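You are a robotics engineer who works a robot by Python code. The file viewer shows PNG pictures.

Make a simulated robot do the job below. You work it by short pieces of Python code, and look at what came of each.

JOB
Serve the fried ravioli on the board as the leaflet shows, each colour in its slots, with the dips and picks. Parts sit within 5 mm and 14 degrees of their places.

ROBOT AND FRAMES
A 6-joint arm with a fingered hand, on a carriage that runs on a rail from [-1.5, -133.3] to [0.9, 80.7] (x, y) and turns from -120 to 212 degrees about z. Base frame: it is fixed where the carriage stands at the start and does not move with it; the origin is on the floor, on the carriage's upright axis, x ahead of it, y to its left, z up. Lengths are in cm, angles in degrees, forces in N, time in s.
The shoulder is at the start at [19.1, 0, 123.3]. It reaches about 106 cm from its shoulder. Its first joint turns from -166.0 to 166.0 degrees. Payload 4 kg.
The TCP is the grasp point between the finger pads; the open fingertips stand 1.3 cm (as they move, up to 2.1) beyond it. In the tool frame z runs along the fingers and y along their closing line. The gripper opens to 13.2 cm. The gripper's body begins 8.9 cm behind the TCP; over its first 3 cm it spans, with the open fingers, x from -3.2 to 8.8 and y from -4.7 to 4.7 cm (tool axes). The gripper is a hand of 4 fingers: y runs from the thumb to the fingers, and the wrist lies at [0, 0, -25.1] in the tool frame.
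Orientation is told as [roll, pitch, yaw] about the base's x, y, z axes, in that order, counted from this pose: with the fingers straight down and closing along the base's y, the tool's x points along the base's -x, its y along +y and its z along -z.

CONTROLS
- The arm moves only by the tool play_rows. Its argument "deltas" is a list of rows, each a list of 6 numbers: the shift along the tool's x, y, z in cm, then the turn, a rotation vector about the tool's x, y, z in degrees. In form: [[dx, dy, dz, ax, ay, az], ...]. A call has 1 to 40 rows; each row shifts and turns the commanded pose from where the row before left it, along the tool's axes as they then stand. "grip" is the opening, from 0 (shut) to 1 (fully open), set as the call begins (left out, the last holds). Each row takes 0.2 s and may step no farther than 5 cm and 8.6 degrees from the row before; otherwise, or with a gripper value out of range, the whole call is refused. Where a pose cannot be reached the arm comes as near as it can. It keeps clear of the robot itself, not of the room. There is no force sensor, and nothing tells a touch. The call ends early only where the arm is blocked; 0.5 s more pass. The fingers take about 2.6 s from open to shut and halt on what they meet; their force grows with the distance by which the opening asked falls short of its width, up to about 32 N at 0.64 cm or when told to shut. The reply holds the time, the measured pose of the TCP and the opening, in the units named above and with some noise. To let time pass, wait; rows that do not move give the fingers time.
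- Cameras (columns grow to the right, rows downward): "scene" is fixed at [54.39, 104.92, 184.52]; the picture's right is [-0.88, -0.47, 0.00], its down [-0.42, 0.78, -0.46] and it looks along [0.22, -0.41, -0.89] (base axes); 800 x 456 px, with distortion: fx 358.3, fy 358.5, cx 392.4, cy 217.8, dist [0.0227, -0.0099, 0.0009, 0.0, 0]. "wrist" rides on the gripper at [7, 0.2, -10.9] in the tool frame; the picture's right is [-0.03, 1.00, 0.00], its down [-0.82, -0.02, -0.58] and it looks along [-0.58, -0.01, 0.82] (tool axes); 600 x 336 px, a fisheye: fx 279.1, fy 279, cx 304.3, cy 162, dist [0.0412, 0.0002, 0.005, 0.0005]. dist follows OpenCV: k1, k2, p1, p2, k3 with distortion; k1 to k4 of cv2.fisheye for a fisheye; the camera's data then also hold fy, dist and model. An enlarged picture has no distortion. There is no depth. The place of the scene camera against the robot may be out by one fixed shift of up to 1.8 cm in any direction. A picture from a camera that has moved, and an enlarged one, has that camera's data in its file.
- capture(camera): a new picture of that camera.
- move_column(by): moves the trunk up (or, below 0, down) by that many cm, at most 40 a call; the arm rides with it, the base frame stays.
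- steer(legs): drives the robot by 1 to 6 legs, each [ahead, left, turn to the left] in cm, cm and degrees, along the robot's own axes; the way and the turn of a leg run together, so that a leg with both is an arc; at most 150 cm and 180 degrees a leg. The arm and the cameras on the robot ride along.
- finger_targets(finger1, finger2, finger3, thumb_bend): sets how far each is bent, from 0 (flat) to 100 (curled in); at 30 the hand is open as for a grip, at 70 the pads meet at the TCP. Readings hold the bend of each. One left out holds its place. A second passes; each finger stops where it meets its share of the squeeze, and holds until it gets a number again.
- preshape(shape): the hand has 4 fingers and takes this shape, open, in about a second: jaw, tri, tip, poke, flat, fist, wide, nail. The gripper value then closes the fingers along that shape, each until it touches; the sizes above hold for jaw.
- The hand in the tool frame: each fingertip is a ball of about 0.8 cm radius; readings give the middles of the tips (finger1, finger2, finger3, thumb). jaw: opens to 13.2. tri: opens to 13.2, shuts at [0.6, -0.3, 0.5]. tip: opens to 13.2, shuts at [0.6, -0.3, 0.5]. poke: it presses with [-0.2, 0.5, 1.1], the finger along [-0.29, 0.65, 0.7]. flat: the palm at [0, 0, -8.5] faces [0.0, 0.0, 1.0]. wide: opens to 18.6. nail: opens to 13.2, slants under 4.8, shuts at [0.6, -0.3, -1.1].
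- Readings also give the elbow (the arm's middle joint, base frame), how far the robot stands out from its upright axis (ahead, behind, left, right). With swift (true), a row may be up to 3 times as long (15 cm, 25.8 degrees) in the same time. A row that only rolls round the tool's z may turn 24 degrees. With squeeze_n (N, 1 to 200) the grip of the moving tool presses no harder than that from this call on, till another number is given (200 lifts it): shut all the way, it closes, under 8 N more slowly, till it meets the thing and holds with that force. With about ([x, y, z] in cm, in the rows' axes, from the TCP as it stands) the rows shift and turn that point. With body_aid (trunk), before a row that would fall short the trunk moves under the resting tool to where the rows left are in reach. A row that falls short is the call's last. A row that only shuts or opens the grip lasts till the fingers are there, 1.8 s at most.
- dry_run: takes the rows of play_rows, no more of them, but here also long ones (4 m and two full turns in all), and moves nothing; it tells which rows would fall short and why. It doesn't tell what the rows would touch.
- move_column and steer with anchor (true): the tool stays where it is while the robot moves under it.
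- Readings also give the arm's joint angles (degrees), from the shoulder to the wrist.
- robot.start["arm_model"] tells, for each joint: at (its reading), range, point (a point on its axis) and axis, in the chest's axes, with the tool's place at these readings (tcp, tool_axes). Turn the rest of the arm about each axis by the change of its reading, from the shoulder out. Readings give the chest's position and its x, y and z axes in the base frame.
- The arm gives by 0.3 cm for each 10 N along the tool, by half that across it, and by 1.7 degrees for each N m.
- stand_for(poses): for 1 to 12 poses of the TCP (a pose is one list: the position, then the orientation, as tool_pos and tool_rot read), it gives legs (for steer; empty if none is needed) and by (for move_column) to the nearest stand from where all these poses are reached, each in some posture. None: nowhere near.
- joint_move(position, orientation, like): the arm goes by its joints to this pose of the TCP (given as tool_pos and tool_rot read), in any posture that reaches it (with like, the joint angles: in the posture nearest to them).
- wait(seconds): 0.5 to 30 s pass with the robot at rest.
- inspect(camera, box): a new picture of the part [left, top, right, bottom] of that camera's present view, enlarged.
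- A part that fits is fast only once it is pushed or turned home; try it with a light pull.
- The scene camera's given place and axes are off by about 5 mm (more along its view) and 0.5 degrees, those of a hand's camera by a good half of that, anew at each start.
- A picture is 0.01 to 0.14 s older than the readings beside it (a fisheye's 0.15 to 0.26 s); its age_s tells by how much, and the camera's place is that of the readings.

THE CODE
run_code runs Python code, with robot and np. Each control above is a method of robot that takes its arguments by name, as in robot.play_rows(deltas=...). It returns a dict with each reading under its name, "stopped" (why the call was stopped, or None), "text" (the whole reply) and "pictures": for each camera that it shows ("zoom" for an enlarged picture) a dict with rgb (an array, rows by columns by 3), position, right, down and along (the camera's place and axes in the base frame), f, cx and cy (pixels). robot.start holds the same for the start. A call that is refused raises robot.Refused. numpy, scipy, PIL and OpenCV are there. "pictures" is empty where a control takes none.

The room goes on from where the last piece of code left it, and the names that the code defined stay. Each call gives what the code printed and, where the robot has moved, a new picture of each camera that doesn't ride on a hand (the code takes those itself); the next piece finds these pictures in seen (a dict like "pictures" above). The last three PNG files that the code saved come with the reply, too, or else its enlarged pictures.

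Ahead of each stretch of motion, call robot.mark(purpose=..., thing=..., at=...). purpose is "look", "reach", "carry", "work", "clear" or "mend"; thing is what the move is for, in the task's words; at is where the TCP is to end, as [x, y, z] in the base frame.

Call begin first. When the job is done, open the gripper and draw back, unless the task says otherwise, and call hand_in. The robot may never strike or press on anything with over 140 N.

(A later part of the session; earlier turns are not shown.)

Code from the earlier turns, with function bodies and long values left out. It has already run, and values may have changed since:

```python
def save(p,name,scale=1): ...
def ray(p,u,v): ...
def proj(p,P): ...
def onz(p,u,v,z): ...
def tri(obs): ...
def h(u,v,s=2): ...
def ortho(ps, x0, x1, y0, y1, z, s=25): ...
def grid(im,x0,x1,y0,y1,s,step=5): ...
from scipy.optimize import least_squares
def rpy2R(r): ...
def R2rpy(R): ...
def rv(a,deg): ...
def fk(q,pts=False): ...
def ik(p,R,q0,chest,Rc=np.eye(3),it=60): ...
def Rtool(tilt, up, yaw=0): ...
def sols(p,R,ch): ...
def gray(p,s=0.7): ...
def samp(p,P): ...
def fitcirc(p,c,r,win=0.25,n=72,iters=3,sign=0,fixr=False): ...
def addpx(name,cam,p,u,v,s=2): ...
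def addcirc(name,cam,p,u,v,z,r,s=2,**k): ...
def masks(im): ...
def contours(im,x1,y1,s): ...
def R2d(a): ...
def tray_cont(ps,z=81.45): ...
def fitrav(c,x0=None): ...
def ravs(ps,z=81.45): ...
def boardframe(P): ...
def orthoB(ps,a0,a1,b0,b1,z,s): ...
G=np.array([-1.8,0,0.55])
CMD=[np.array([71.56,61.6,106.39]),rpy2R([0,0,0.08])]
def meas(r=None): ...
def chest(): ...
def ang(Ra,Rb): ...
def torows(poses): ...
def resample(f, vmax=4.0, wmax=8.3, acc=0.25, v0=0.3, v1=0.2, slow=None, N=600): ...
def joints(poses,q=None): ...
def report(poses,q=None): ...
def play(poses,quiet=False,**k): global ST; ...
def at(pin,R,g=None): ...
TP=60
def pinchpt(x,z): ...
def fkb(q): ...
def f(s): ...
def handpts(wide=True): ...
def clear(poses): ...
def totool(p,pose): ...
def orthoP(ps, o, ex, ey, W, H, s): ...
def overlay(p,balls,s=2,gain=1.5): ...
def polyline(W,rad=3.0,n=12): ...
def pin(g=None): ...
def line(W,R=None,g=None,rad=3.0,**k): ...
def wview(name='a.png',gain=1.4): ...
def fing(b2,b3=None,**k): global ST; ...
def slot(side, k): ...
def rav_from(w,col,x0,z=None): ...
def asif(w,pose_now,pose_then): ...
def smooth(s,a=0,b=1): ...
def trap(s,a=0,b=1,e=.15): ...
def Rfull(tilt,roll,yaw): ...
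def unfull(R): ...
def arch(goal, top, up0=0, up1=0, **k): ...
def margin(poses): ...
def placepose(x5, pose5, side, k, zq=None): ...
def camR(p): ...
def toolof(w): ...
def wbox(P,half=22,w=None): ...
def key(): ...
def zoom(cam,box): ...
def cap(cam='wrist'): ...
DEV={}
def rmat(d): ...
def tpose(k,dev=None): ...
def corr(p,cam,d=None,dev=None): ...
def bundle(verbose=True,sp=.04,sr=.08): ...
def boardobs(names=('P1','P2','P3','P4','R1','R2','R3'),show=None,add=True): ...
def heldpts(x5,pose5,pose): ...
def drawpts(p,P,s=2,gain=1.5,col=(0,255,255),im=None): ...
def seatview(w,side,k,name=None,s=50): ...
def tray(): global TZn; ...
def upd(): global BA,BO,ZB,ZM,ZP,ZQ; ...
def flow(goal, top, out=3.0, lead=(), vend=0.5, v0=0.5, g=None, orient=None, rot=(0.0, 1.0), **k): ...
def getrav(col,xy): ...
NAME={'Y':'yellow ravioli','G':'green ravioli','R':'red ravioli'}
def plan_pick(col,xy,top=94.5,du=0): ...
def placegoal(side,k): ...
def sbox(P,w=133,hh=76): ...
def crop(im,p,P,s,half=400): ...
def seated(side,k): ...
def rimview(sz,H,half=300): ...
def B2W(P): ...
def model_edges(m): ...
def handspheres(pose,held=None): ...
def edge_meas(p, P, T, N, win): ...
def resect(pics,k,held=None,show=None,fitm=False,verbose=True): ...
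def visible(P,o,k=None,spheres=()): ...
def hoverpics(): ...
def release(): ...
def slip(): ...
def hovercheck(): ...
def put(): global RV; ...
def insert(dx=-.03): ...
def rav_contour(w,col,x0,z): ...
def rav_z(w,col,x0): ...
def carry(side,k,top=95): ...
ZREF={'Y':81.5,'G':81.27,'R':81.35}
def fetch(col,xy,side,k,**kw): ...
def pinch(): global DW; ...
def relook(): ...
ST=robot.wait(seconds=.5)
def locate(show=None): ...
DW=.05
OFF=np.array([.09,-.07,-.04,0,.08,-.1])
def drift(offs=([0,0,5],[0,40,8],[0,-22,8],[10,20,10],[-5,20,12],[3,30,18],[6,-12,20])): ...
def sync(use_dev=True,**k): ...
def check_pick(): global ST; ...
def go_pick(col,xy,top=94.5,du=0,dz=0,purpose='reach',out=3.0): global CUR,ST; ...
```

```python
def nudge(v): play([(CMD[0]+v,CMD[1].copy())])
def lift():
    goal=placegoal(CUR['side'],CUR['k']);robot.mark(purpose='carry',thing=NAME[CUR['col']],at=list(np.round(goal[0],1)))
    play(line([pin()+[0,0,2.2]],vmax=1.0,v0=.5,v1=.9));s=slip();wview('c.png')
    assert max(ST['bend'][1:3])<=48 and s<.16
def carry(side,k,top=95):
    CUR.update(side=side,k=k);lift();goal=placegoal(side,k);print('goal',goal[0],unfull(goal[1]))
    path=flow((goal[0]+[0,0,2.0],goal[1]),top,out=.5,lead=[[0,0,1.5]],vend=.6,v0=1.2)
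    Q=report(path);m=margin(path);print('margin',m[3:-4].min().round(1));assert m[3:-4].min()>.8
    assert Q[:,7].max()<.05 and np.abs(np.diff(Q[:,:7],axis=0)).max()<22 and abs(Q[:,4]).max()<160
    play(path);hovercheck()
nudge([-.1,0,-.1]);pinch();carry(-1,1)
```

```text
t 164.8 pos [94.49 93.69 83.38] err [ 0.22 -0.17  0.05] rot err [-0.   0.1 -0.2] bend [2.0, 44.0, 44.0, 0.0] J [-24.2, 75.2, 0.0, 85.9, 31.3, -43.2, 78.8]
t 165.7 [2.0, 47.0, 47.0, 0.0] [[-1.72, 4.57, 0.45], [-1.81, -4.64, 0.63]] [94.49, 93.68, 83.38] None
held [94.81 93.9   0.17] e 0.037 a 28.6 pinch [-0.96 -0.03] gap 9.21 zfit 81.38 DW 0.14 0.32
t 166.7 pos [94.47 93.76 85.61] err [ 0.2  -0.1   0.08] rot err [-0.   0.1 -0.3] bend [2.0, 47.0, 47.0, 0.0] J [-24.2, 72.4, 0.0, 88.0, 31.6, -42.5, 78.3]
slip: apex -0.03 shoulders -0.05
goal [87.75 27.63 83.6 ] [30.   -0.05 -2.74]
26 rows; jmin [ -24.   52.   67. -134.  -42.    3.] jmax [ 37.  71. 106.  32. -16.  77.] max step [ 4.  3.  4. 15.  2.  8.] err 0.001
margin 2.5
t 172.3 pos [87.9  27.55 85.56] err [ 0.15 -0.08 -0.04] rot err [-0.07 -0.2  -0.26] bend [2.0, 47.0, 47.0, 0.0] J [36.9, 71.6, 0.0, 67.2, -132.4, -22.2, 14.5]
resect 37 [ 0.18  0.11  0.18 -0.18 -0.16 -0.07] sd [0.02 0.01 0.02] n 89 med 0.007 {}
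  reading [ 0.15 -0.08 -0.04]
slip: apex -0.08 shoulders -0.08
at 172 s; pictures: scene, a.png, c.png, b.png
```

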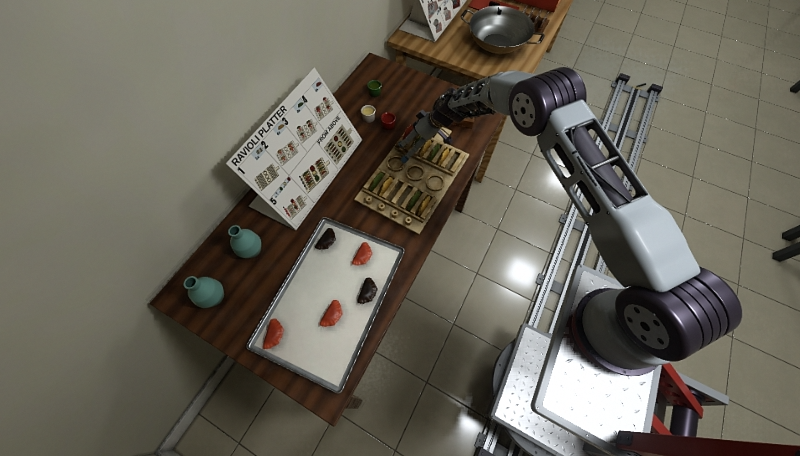

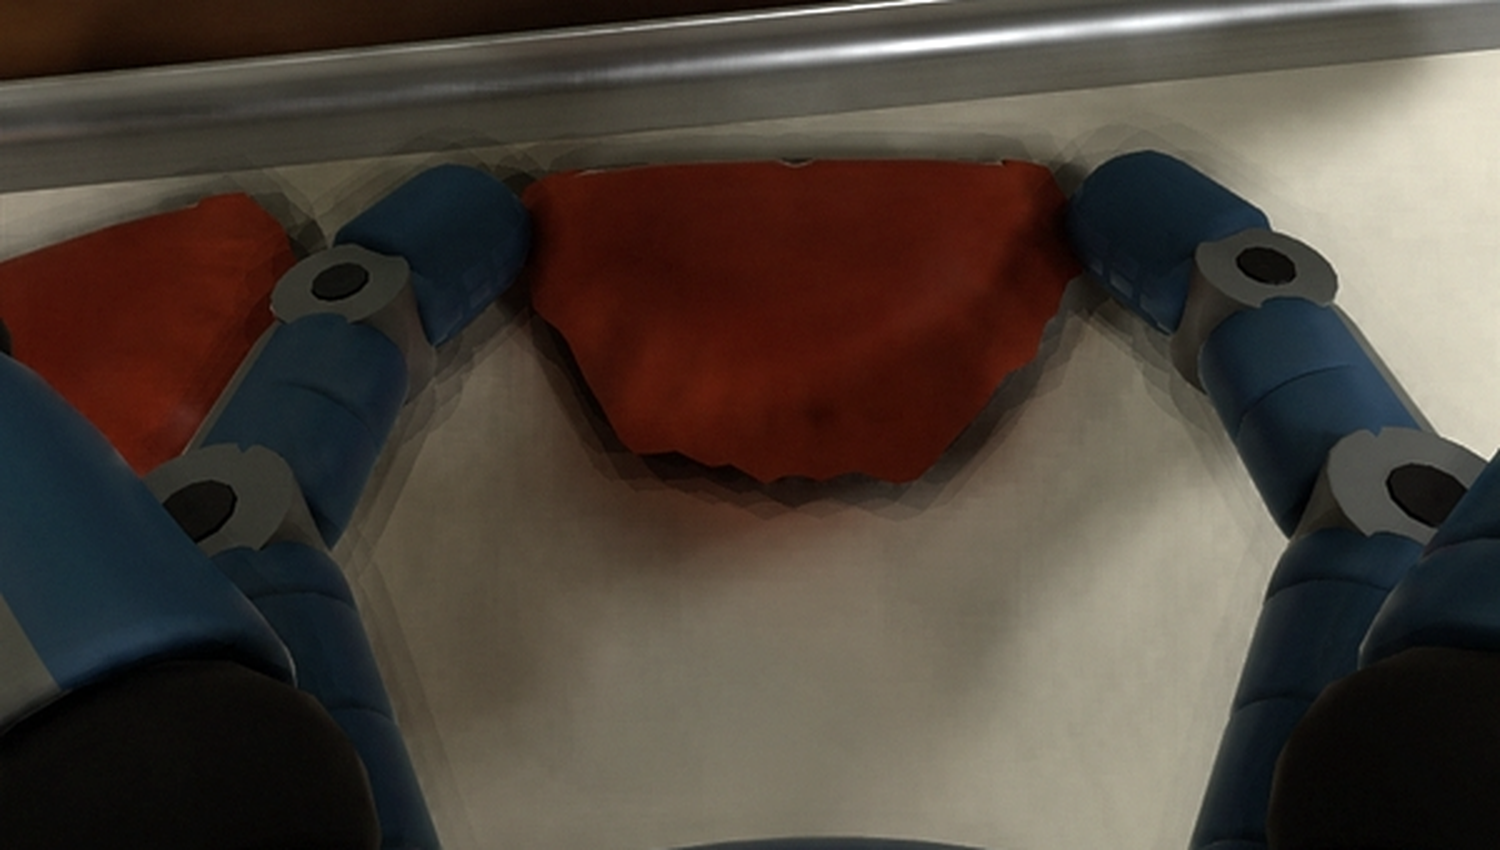

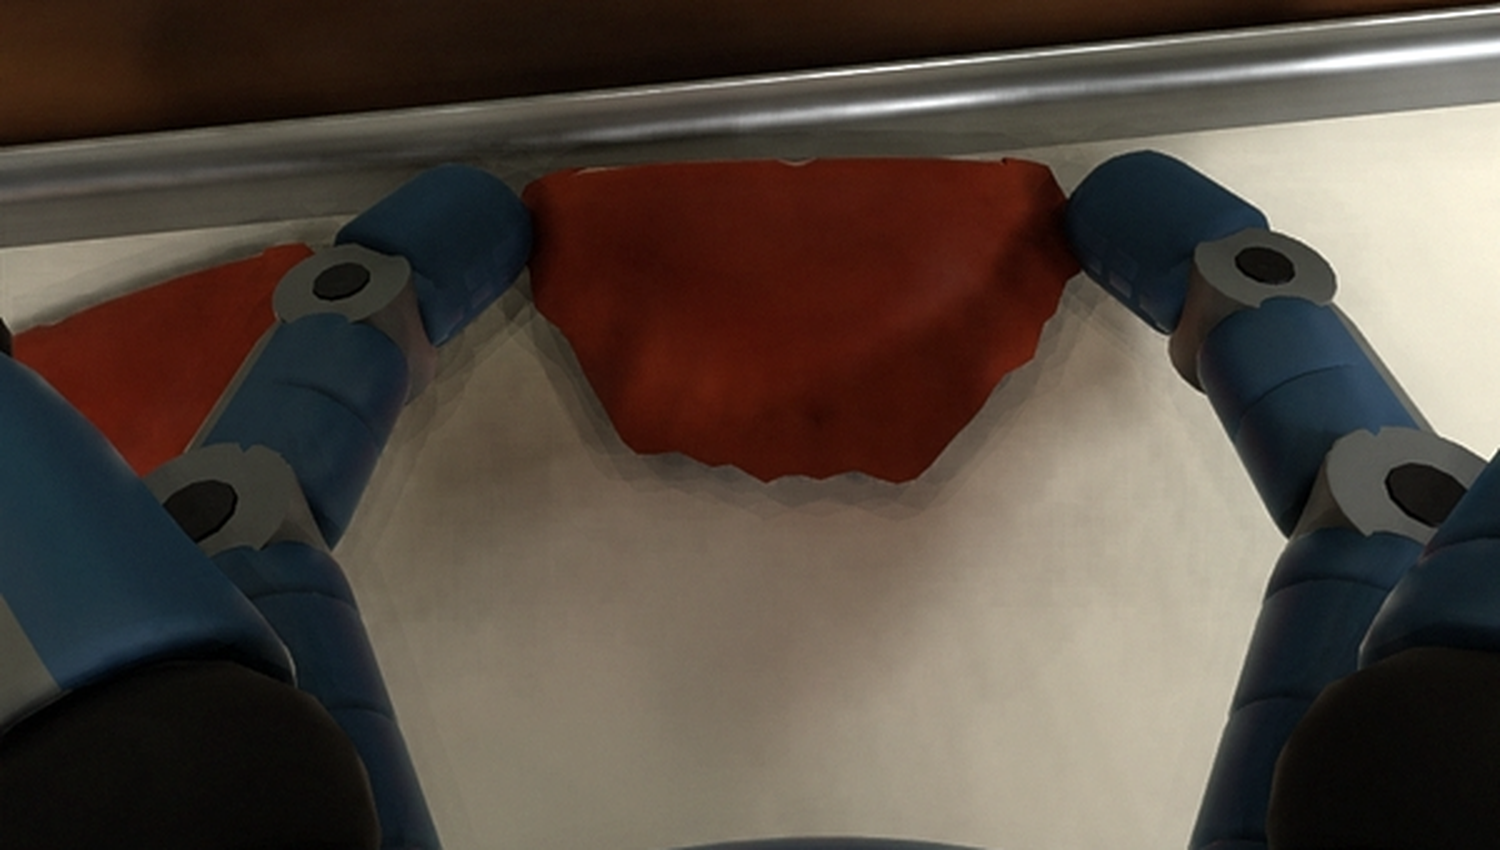

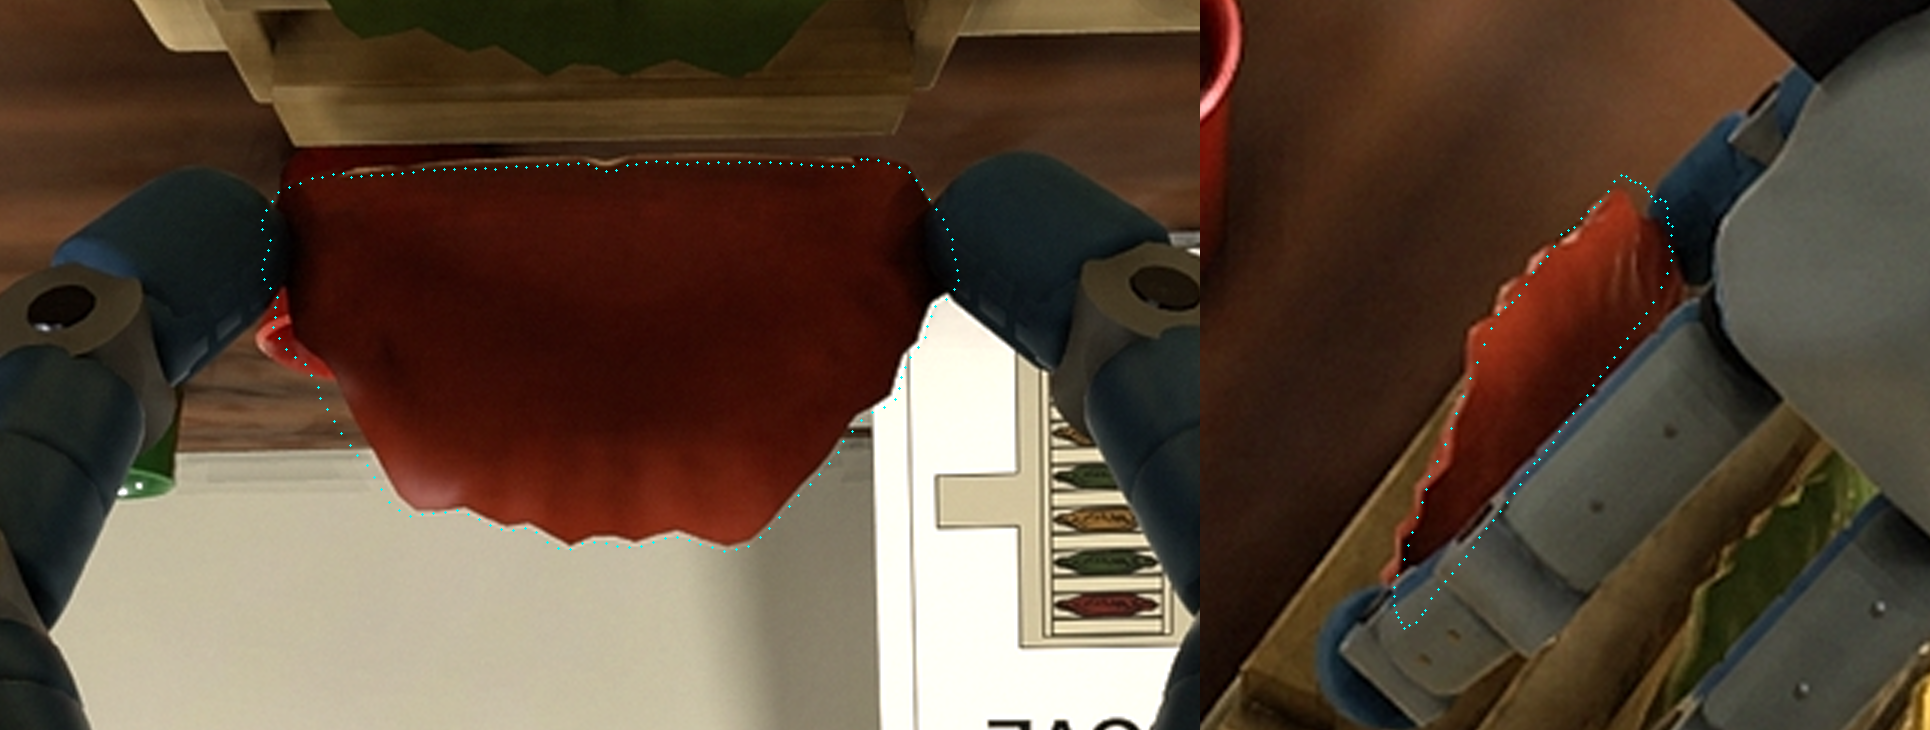

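```python
put()
```

```text
shift [-0.16 -0.03 -2.02]
t 173.5 pos [87.77 27.5  83.52] err [ 0.18 -0.1  -0.06] rot err [-0.06 -0.1  -0.26] bend [2.0, 47.0, 47.0, 0.0] J [37.1, 73.8, 0.0, 65.8, -131.0, -21.7, 12.8]
resect 38 [ 0.13 -0.01  0.02 -0.05 -0.12 -0.19] sd [0.03 0.01 0.02] n 65 med 0.011 {}
  reading [ 0.18 -0.1  -0.06]
  off the aim [-0.03 -0.05  0.  ]
slip: apex -0.08 shoulders -0.08
t 174.6 [2.0, 44.0, 44.0, 0.0] [[-1.77, 5.21, 0.47], [-1.77, -5.16, 0.64]] [87.77, 27.5, 83.56] None
resect 38 [ 0.15 -0.06 -0.07 -0.09 -0.19 -0.18] sd [0.03 0.01 0.01] n 65 med 0.008 {}
moved on release [ 0.02 -0.05 -0.09]
R [83.95 73.05  3.53] 29.2 0.014
R [82.34 92.67  1.13] 29.2 0.015
R [ 93.5  105.5   21.15] 28.6 0.030
at 175 s; pictures: scene, a.png
```

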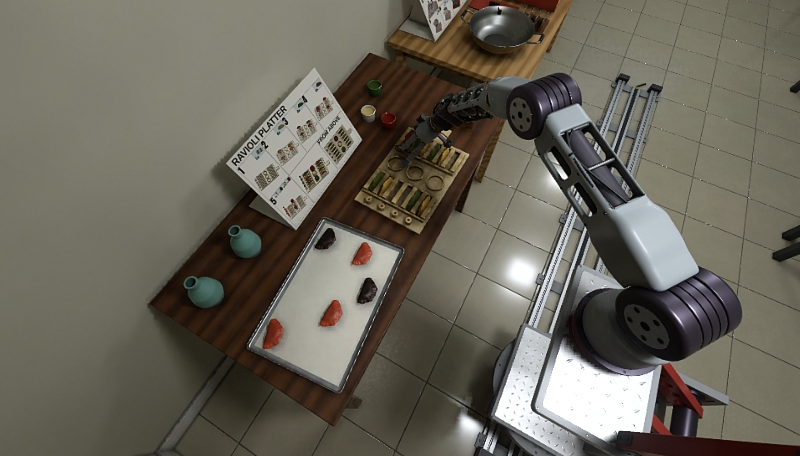

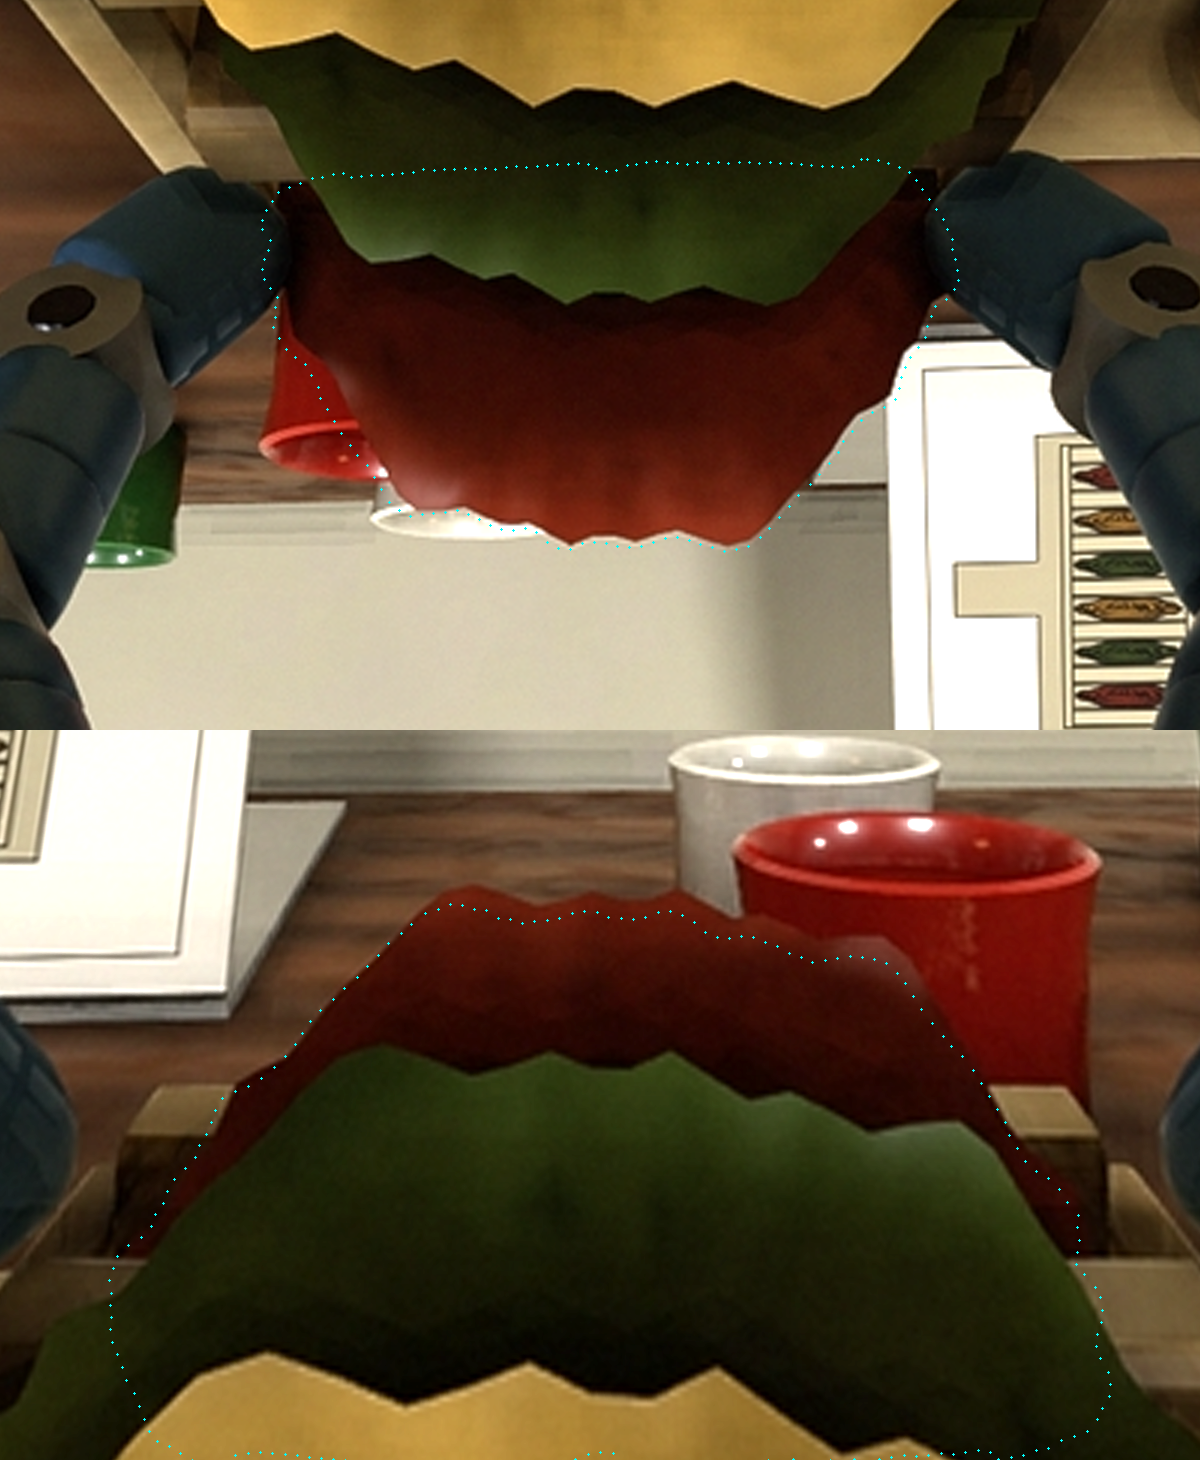

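```python
sync();go_pick('R',[93.5,105.5],du=-.3,dz=-.03)
```

```text
sync [ 0.   -0.11  0.05 -0.03 -0.04 -0.02] [ 0.15 -0.06 -0.07 -0.09 -0.19 -0.18] -> [ 0.06 -0.09  0.   -0.06 -0.1  -0.09]
30 rows; jmin [ -27.   52.   67. -132.  -41.    6.] jmax [ 37.  76. 109.  10. -19.  87.] max step [ 4.  4.  5. 12.  2.  9.] err 0.001
t 180.9 pos [ 93.04 104.94  83.48] err [ 0.02 -0.05  0.08] rot err [ 0.04 -0.09 -0.15] bend [2.0, 44.0, 44.0, 0.0] J [-27.2, 76.2, 0.0, 82.7, 8.7, -39.2, 86.4]
seen [ 93.59 105.44  21.23] [ 93.6  105.44  21.21  81.4 ] e 0.021 pinch [-1.12 -0.21] with height [-1.13 -0.21] reading [-0.01 -0.05  0.07]
pinch height read 81.64
at 181 s; pictures: scene, a.png
```

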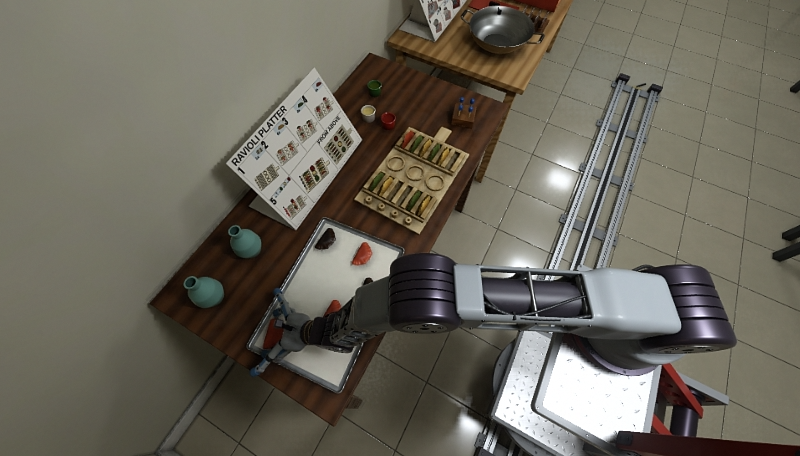

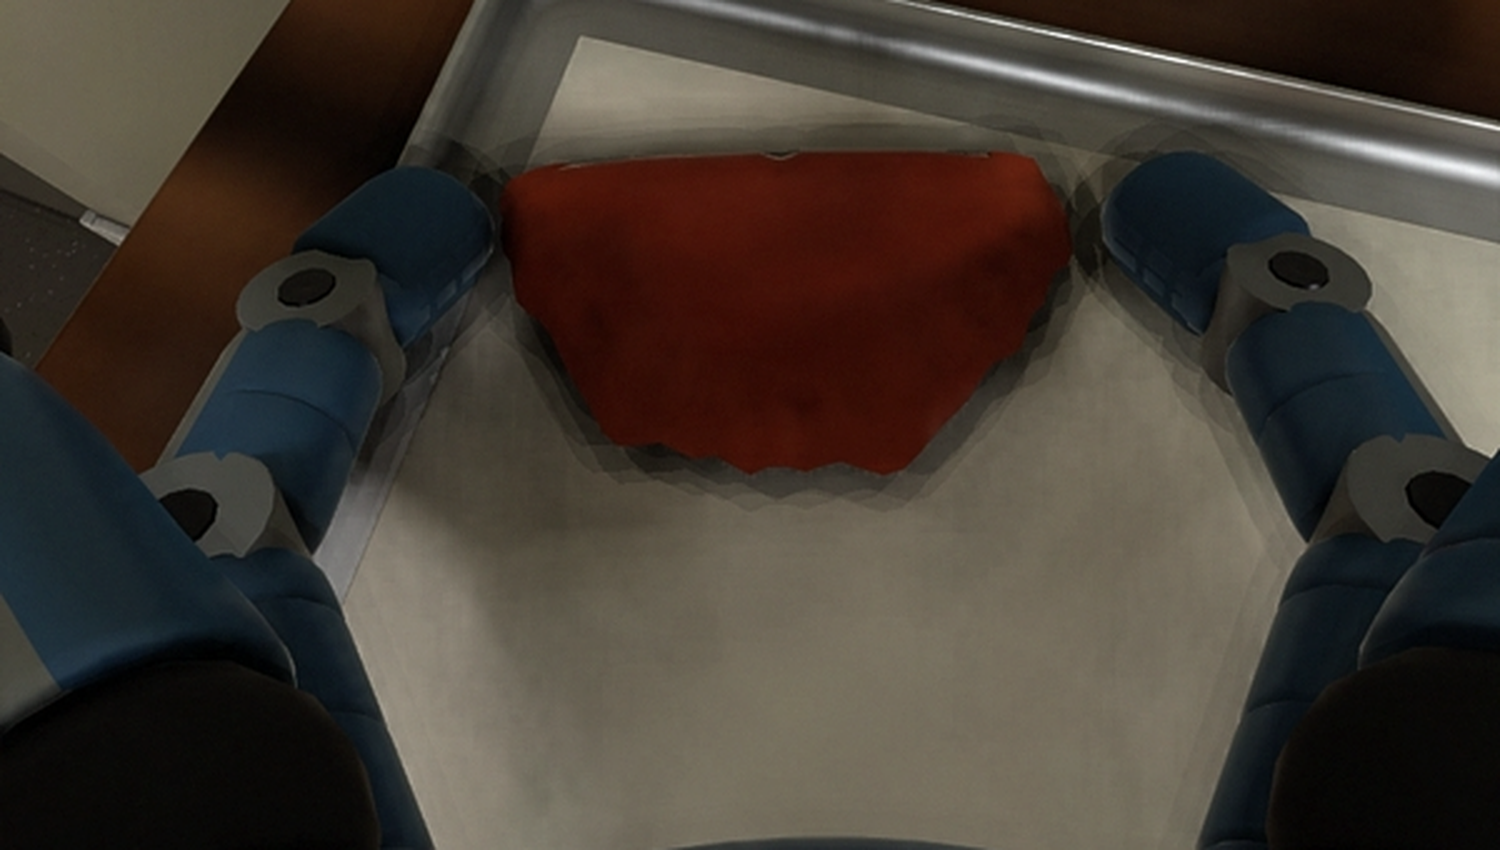

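```python
ZREF['R']=81.38
def pinch():
    global DW
    fing(52);w=wview('a.png');wc=corr(w,'w');x5,e,a,im=rav_from(wc,CUR['col'],CUR['x']);xz,ez=rav_z(wc,CUR['col'],x5)
    d=(pin()[:2]-x5[:2])@R2d(x5[2]);gap=ST['fingertips'][1][1]-ST['fingertips'][2][1];dz=(meas()[0]-CMD[0])[2]
    d1=.22-(xz[3]-ZREF[CUR['col']]);d2=.22+dz+.05;DW=float(np.clip(.5*d1+.5*d2,-.2,.45))
    print('held',x5,'e %.3f a %.1f'%(e,a),'pinch',d,'gap %.2f'%gap,'zfit %.2f DW %.2f %.2f'%(xz[3],d1,d2));CUR.update(x5=x5,pose5=(CMD[0].copy(),CMD[1].copy()),w5=w,e5=e,gap=gap,d5=d)
    assert 8.9<gap<9.4 and e<.1 and sum(ST['bend'][1:3])>=93
def lift():
    goal=placegoal(CUR['side'],CUR['k']);robot.mark(purpose='carry',thing=NAME[CUR['col']],at=list(np.round(goal[0],1)))
    play(line([pin()+[0,0,2.2]],vmax=1.0,v0=.5,v1=.9));s=slip()
    assert sum(ST['bend'][1:3])<=96 and s<.16
pinch();carry(1,3)
```

```text
t 182.3 [2.0, 47.0, 47.0, 0.0] [[-1.78, 4.67, 0.53], [-1.83, -4.48, 0.6]] [93.0, 104.94, 83.47] None
held [ 93.67 105.25  21.11] e 0.022 a 28.2 pinch [-1.13 -0.01] gap 9.15 zfit 81.36 DW 0.24 0.34
t 183.3 pos [ 93.08 104.99  85.72] err [ 0.06 -0.    0.12] rot err [-0.01 -0.11 -0.14] bend [2.0, 47.0, 47.0, 0.0] J [-27.2, 73.3, 0.0, 84.9, 8.8, -38.5, 86.2]
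slip: apex 0.00 shoulders -0.03
goal [81.43 48.83 83.6 ] [30.   -0.08 -2.76]
24 rows; jmin [-27.  48.  86. -45. -38. -67.] jmax [ 23.  71. 115.  12. -14.  85.] max step [4. 3. 3. 5. 2. 9.] err 0.0
margin 2.7
t 188.4 pos [81.42 48.94 85.73] err [-0.01  0.11  0.13] rot err [ 0.13 -0.01  0.04] bend [2.0, 47.0, 48.0, 0.0] J [22.8, 58.3, 0.0, 104.6, -41.7, -14.9, -66.8]
resect 41 [-0.15  0.    0.43  0.07 -0.09  0.29] sd [0.01 0.01 0.01] n 187 med 0.008 {}
  reading [-0.01  0.11  0.13]
slip: apex -0.03 shoulders -0.05
at 188 s; pictures: scene, a.png, b.png
```

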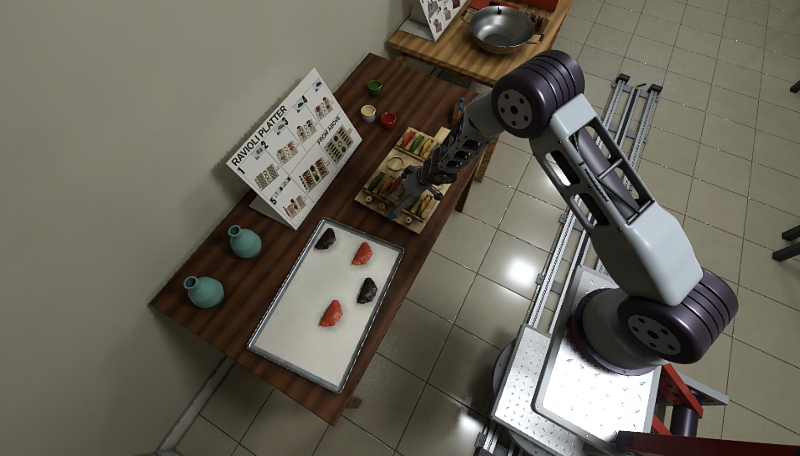

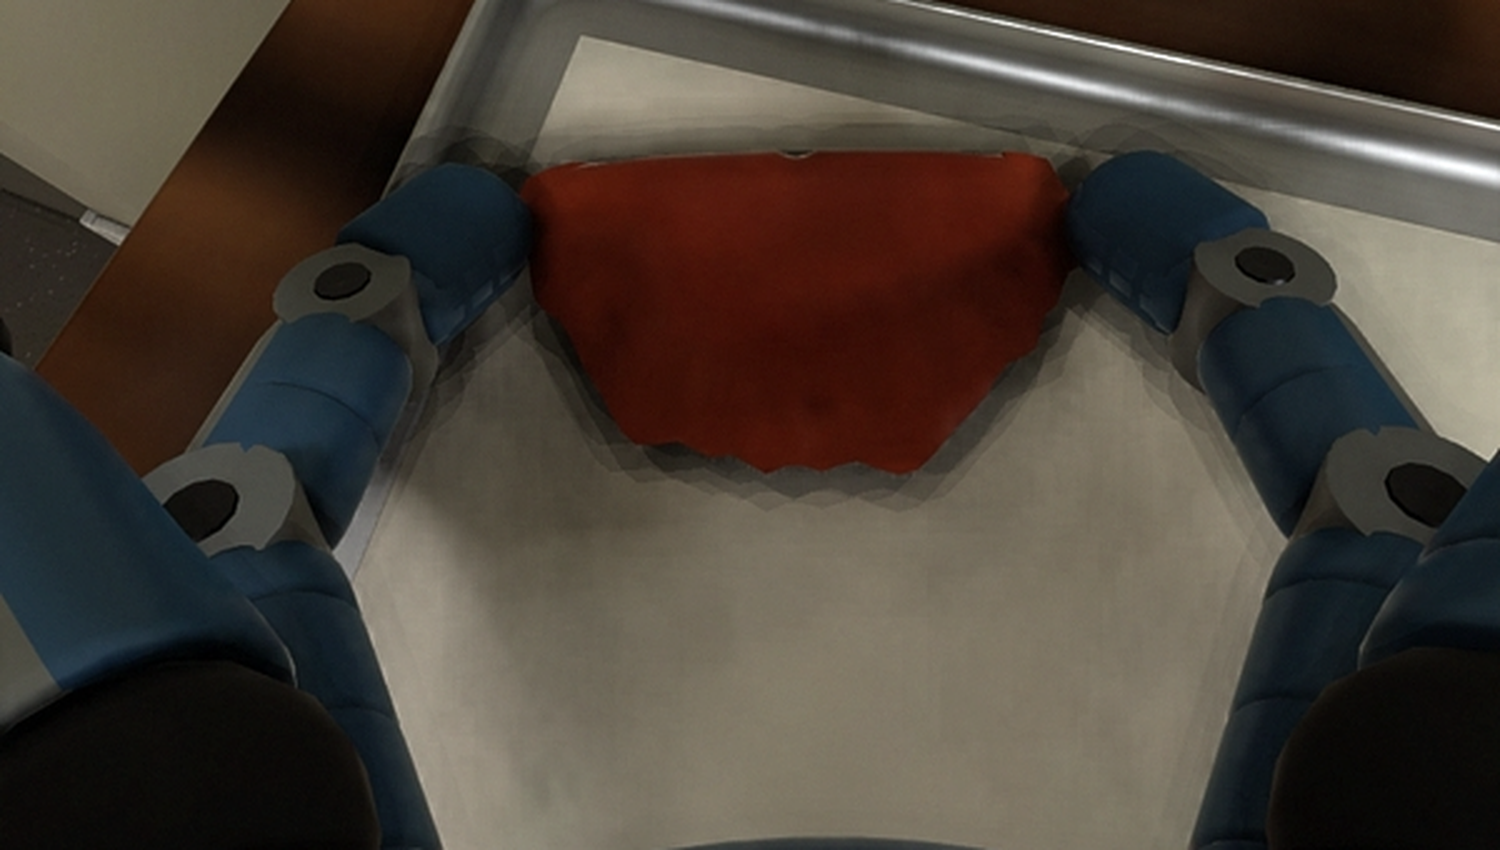

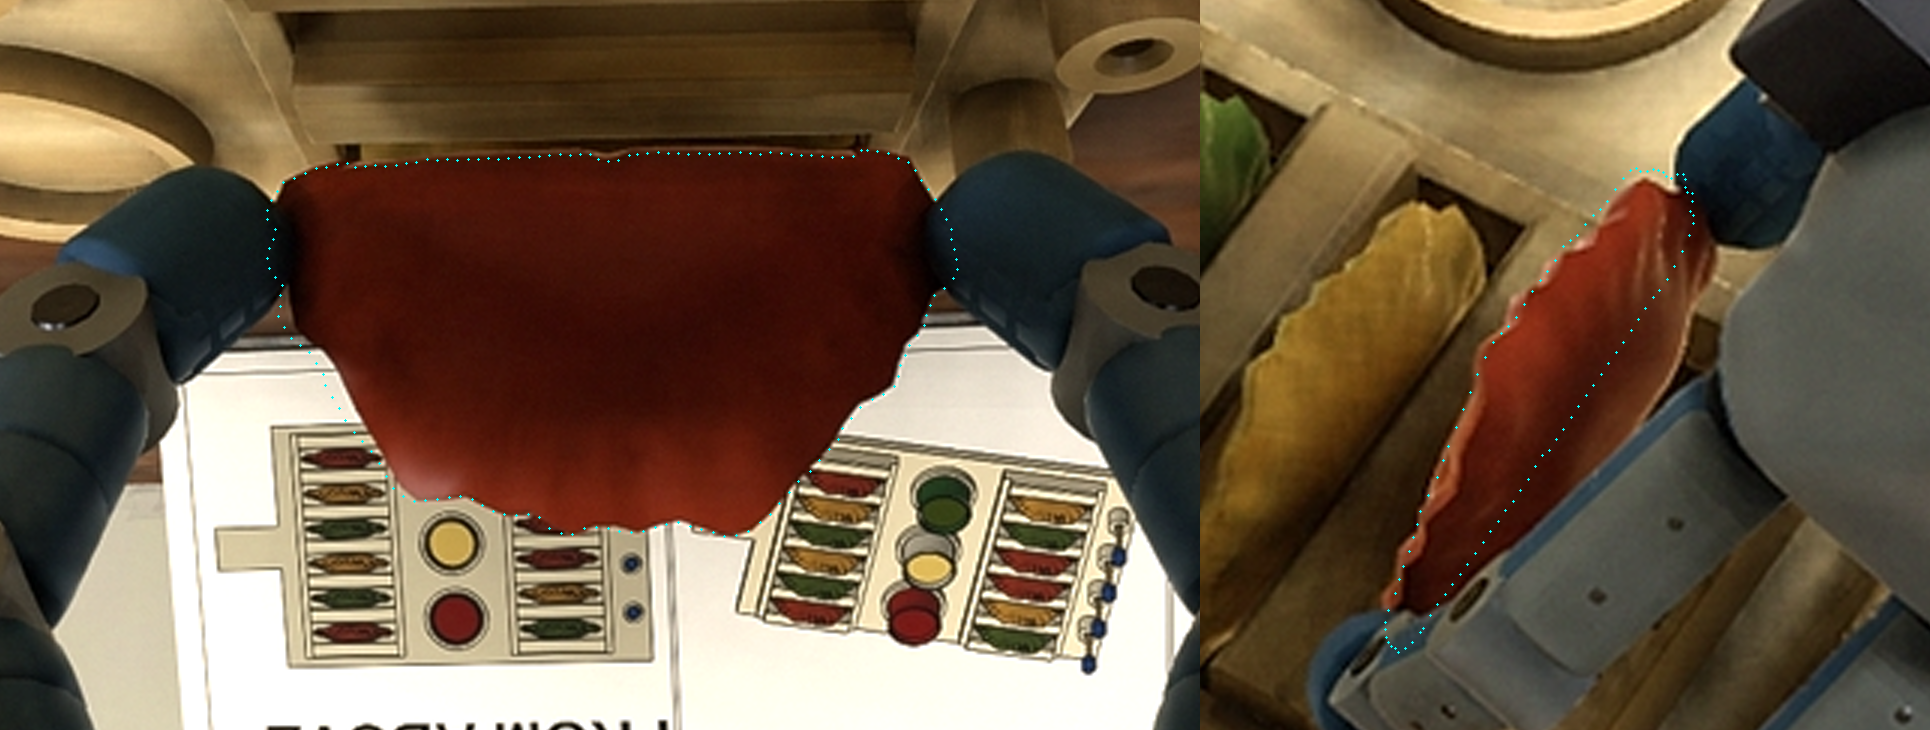

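```python
DW=.2;put()
```

```text
shift [ 0.17 -0.07 -2.12]
t 189.9 pos [81.59 48.64 83.42] err [-0.   -0.11 -0.06] rot err [ 0.13 -0.01 -0.06] bend [2.0, 47.0, 48.0, 0.0] J [22.8, 61.1, 0.0, 102.8, -39.2, -15.7, -69.3]
resect 42 [-0.09 -0.03 -0.03  0.08 -0.02  0.18] sd [0.01 0.01 0.01] n 123 med 0.008 {}
  reading [-0.   -0.11 -0.06]
  off the aim [-0.01 -0.1  -0.15]
slip: apex -0.03 shoulders -0.03
t 190.8 [2.0, 43.0, 44.0, 0.0] [[-1.8, 5.24, 0.52], [-1.82, -5.09, 0.46]] [81.59, 48.65, 83.41] None
resect 42 [-0.09 -0.04 -0.03  0.05 -0.05  0.15] sd [0.01 0.01 0.01] n 123 med 0.011 {}
moved on release [ 0. -0. -0.]
R [83.95 73.05  3.44] 29.2 0.014
R [82.34 92.67  1.13] 29.2 0.015
at 191 s; pictures: scene, a.png
```

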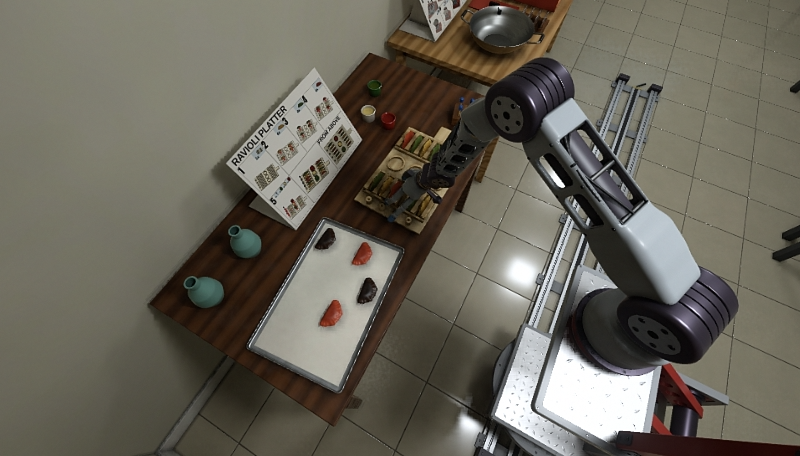

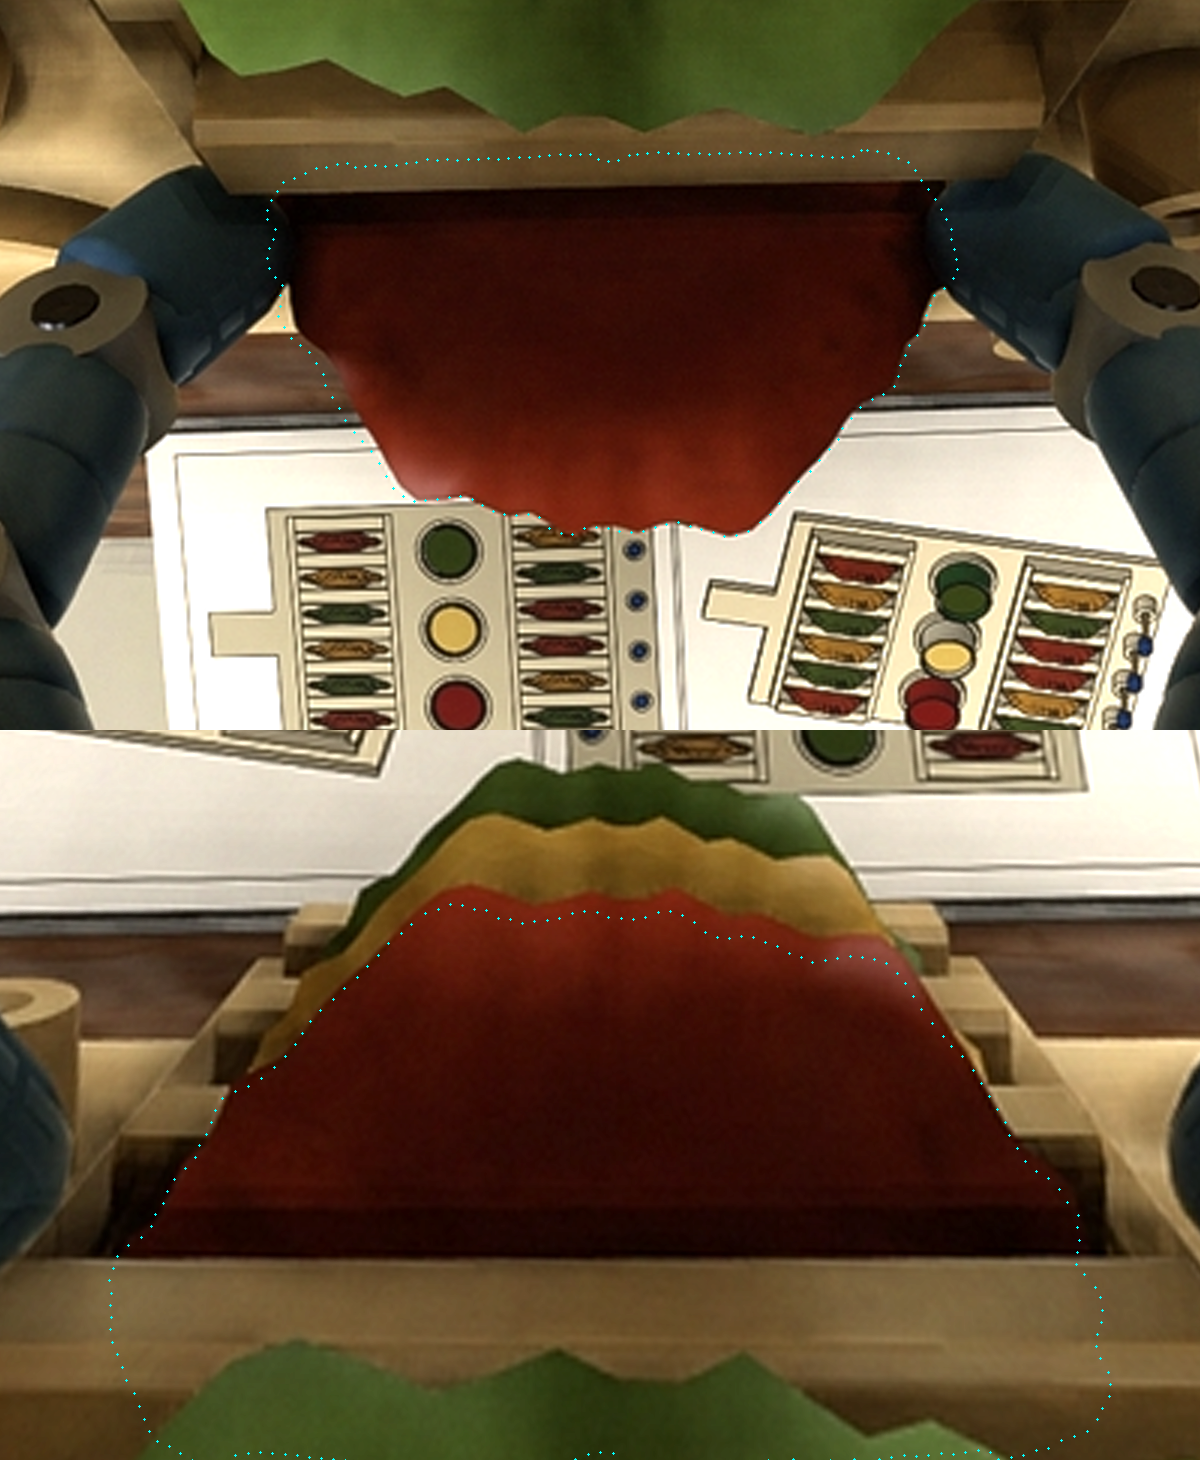

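```python
def fetch(col,xy,side,k,**kw):
    sync();go_pick(col,xy,**kw);d=CUR['d'];zr=(meas()[0]+meas()[1]@G)[2]
    assert -1.25<d[0]<-.83 and abs(d[1])<.35 and 81.38<zr<81.69,(d,zr)
    pinch();carry(side,k)
fetch('R',[82.3,92.7],1,4,dz=-.03)
```

```text
sync [-0.08 -0.02 -0.01  0.13  0.05  0.09] [-0.09 -0.04 -0.03  0.05 -0.05  0.15] -> [-0.08 -0.02 -0.02  0.1   0.01  0.11]
29 rows; jmin [-30.  47. 103. -43. -60. -69.] jmax [ 23.  71. 124.  29. -15.  90.] max step [4. 3. 2. 5. 2. 9.] err 0.0
t 197.0 pos [81.94 92.63 83.33] err [ 0.23 -0.03 -0.07] rot err [-0.2  -0.1  -0.27] bend [2.0, 43.0, 44.0, 0.0] J [-29.2, 70.9, 0.0, 108.1, 28.8, -59.2, 89.2]
seen [82.22 92.63  1.15] [82.22 92.62  1.15 81.41] e 0.022 pinch [-0.93  0.05] with height [-0.93  0.05] reading [ 0.22 -0.02 -0.05]
pinch height read 81.52
t 198.3 [2.0, 47.0, 47.0, 0.0] [[-1.78, 4.68, 0.65], [-1.83, -4.5, 0.56]] [81.92, 92.64, 83.35] None
held [82.24 92.66  1.15] e 0.031 a 29.3 pinch [-0.96  0.01] gap 9.18 zfit 81.37 DW 0.23 0.22
t 199.3 pos [81.86 92.66 85.56] err [ 0.15 -0.   -0.04] rot err [-0.15 -0.1  -0.29] bend [2.0, 47.0, 47.0, 0.0] J [-29.2, 67.9, 0.0, 110.1, 29.1, -58.3, 88.7]
slip: apex 0.00 shoulders -0.05
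goal [77.89 48.97 83.6 ] [30.    0.04 -2.66]
26 rows; jmin [-29.  45. 111. -37. -58. -76.] jmax [ 24.  66. 126.  29. -18.  87.] max step [4. 3. 2. 5. 2. 8.] err 0.0
margin 2.7
t 205.0 pos [78.1  48.99 85.77] err [0.21 0.02 0.17] rot err [-0.19  0.11 -0.11] bend [2.0, 47.0, 47.0, 0.0] J [23.9, 56.5, 0.0, 110.4, -34.6, -18.2, -75.3]
resect 45 [ 0.06  0.02  0.19 -0.19 -0.03  0.18] sd [0.01 0.01 0.01] n 168 med 0.010 {}
  reading [0.21 0.02 0.17]
slip: apex -0.05 shoulders -0.08
at 205 s; pictures: scene, a.png, b.png
```

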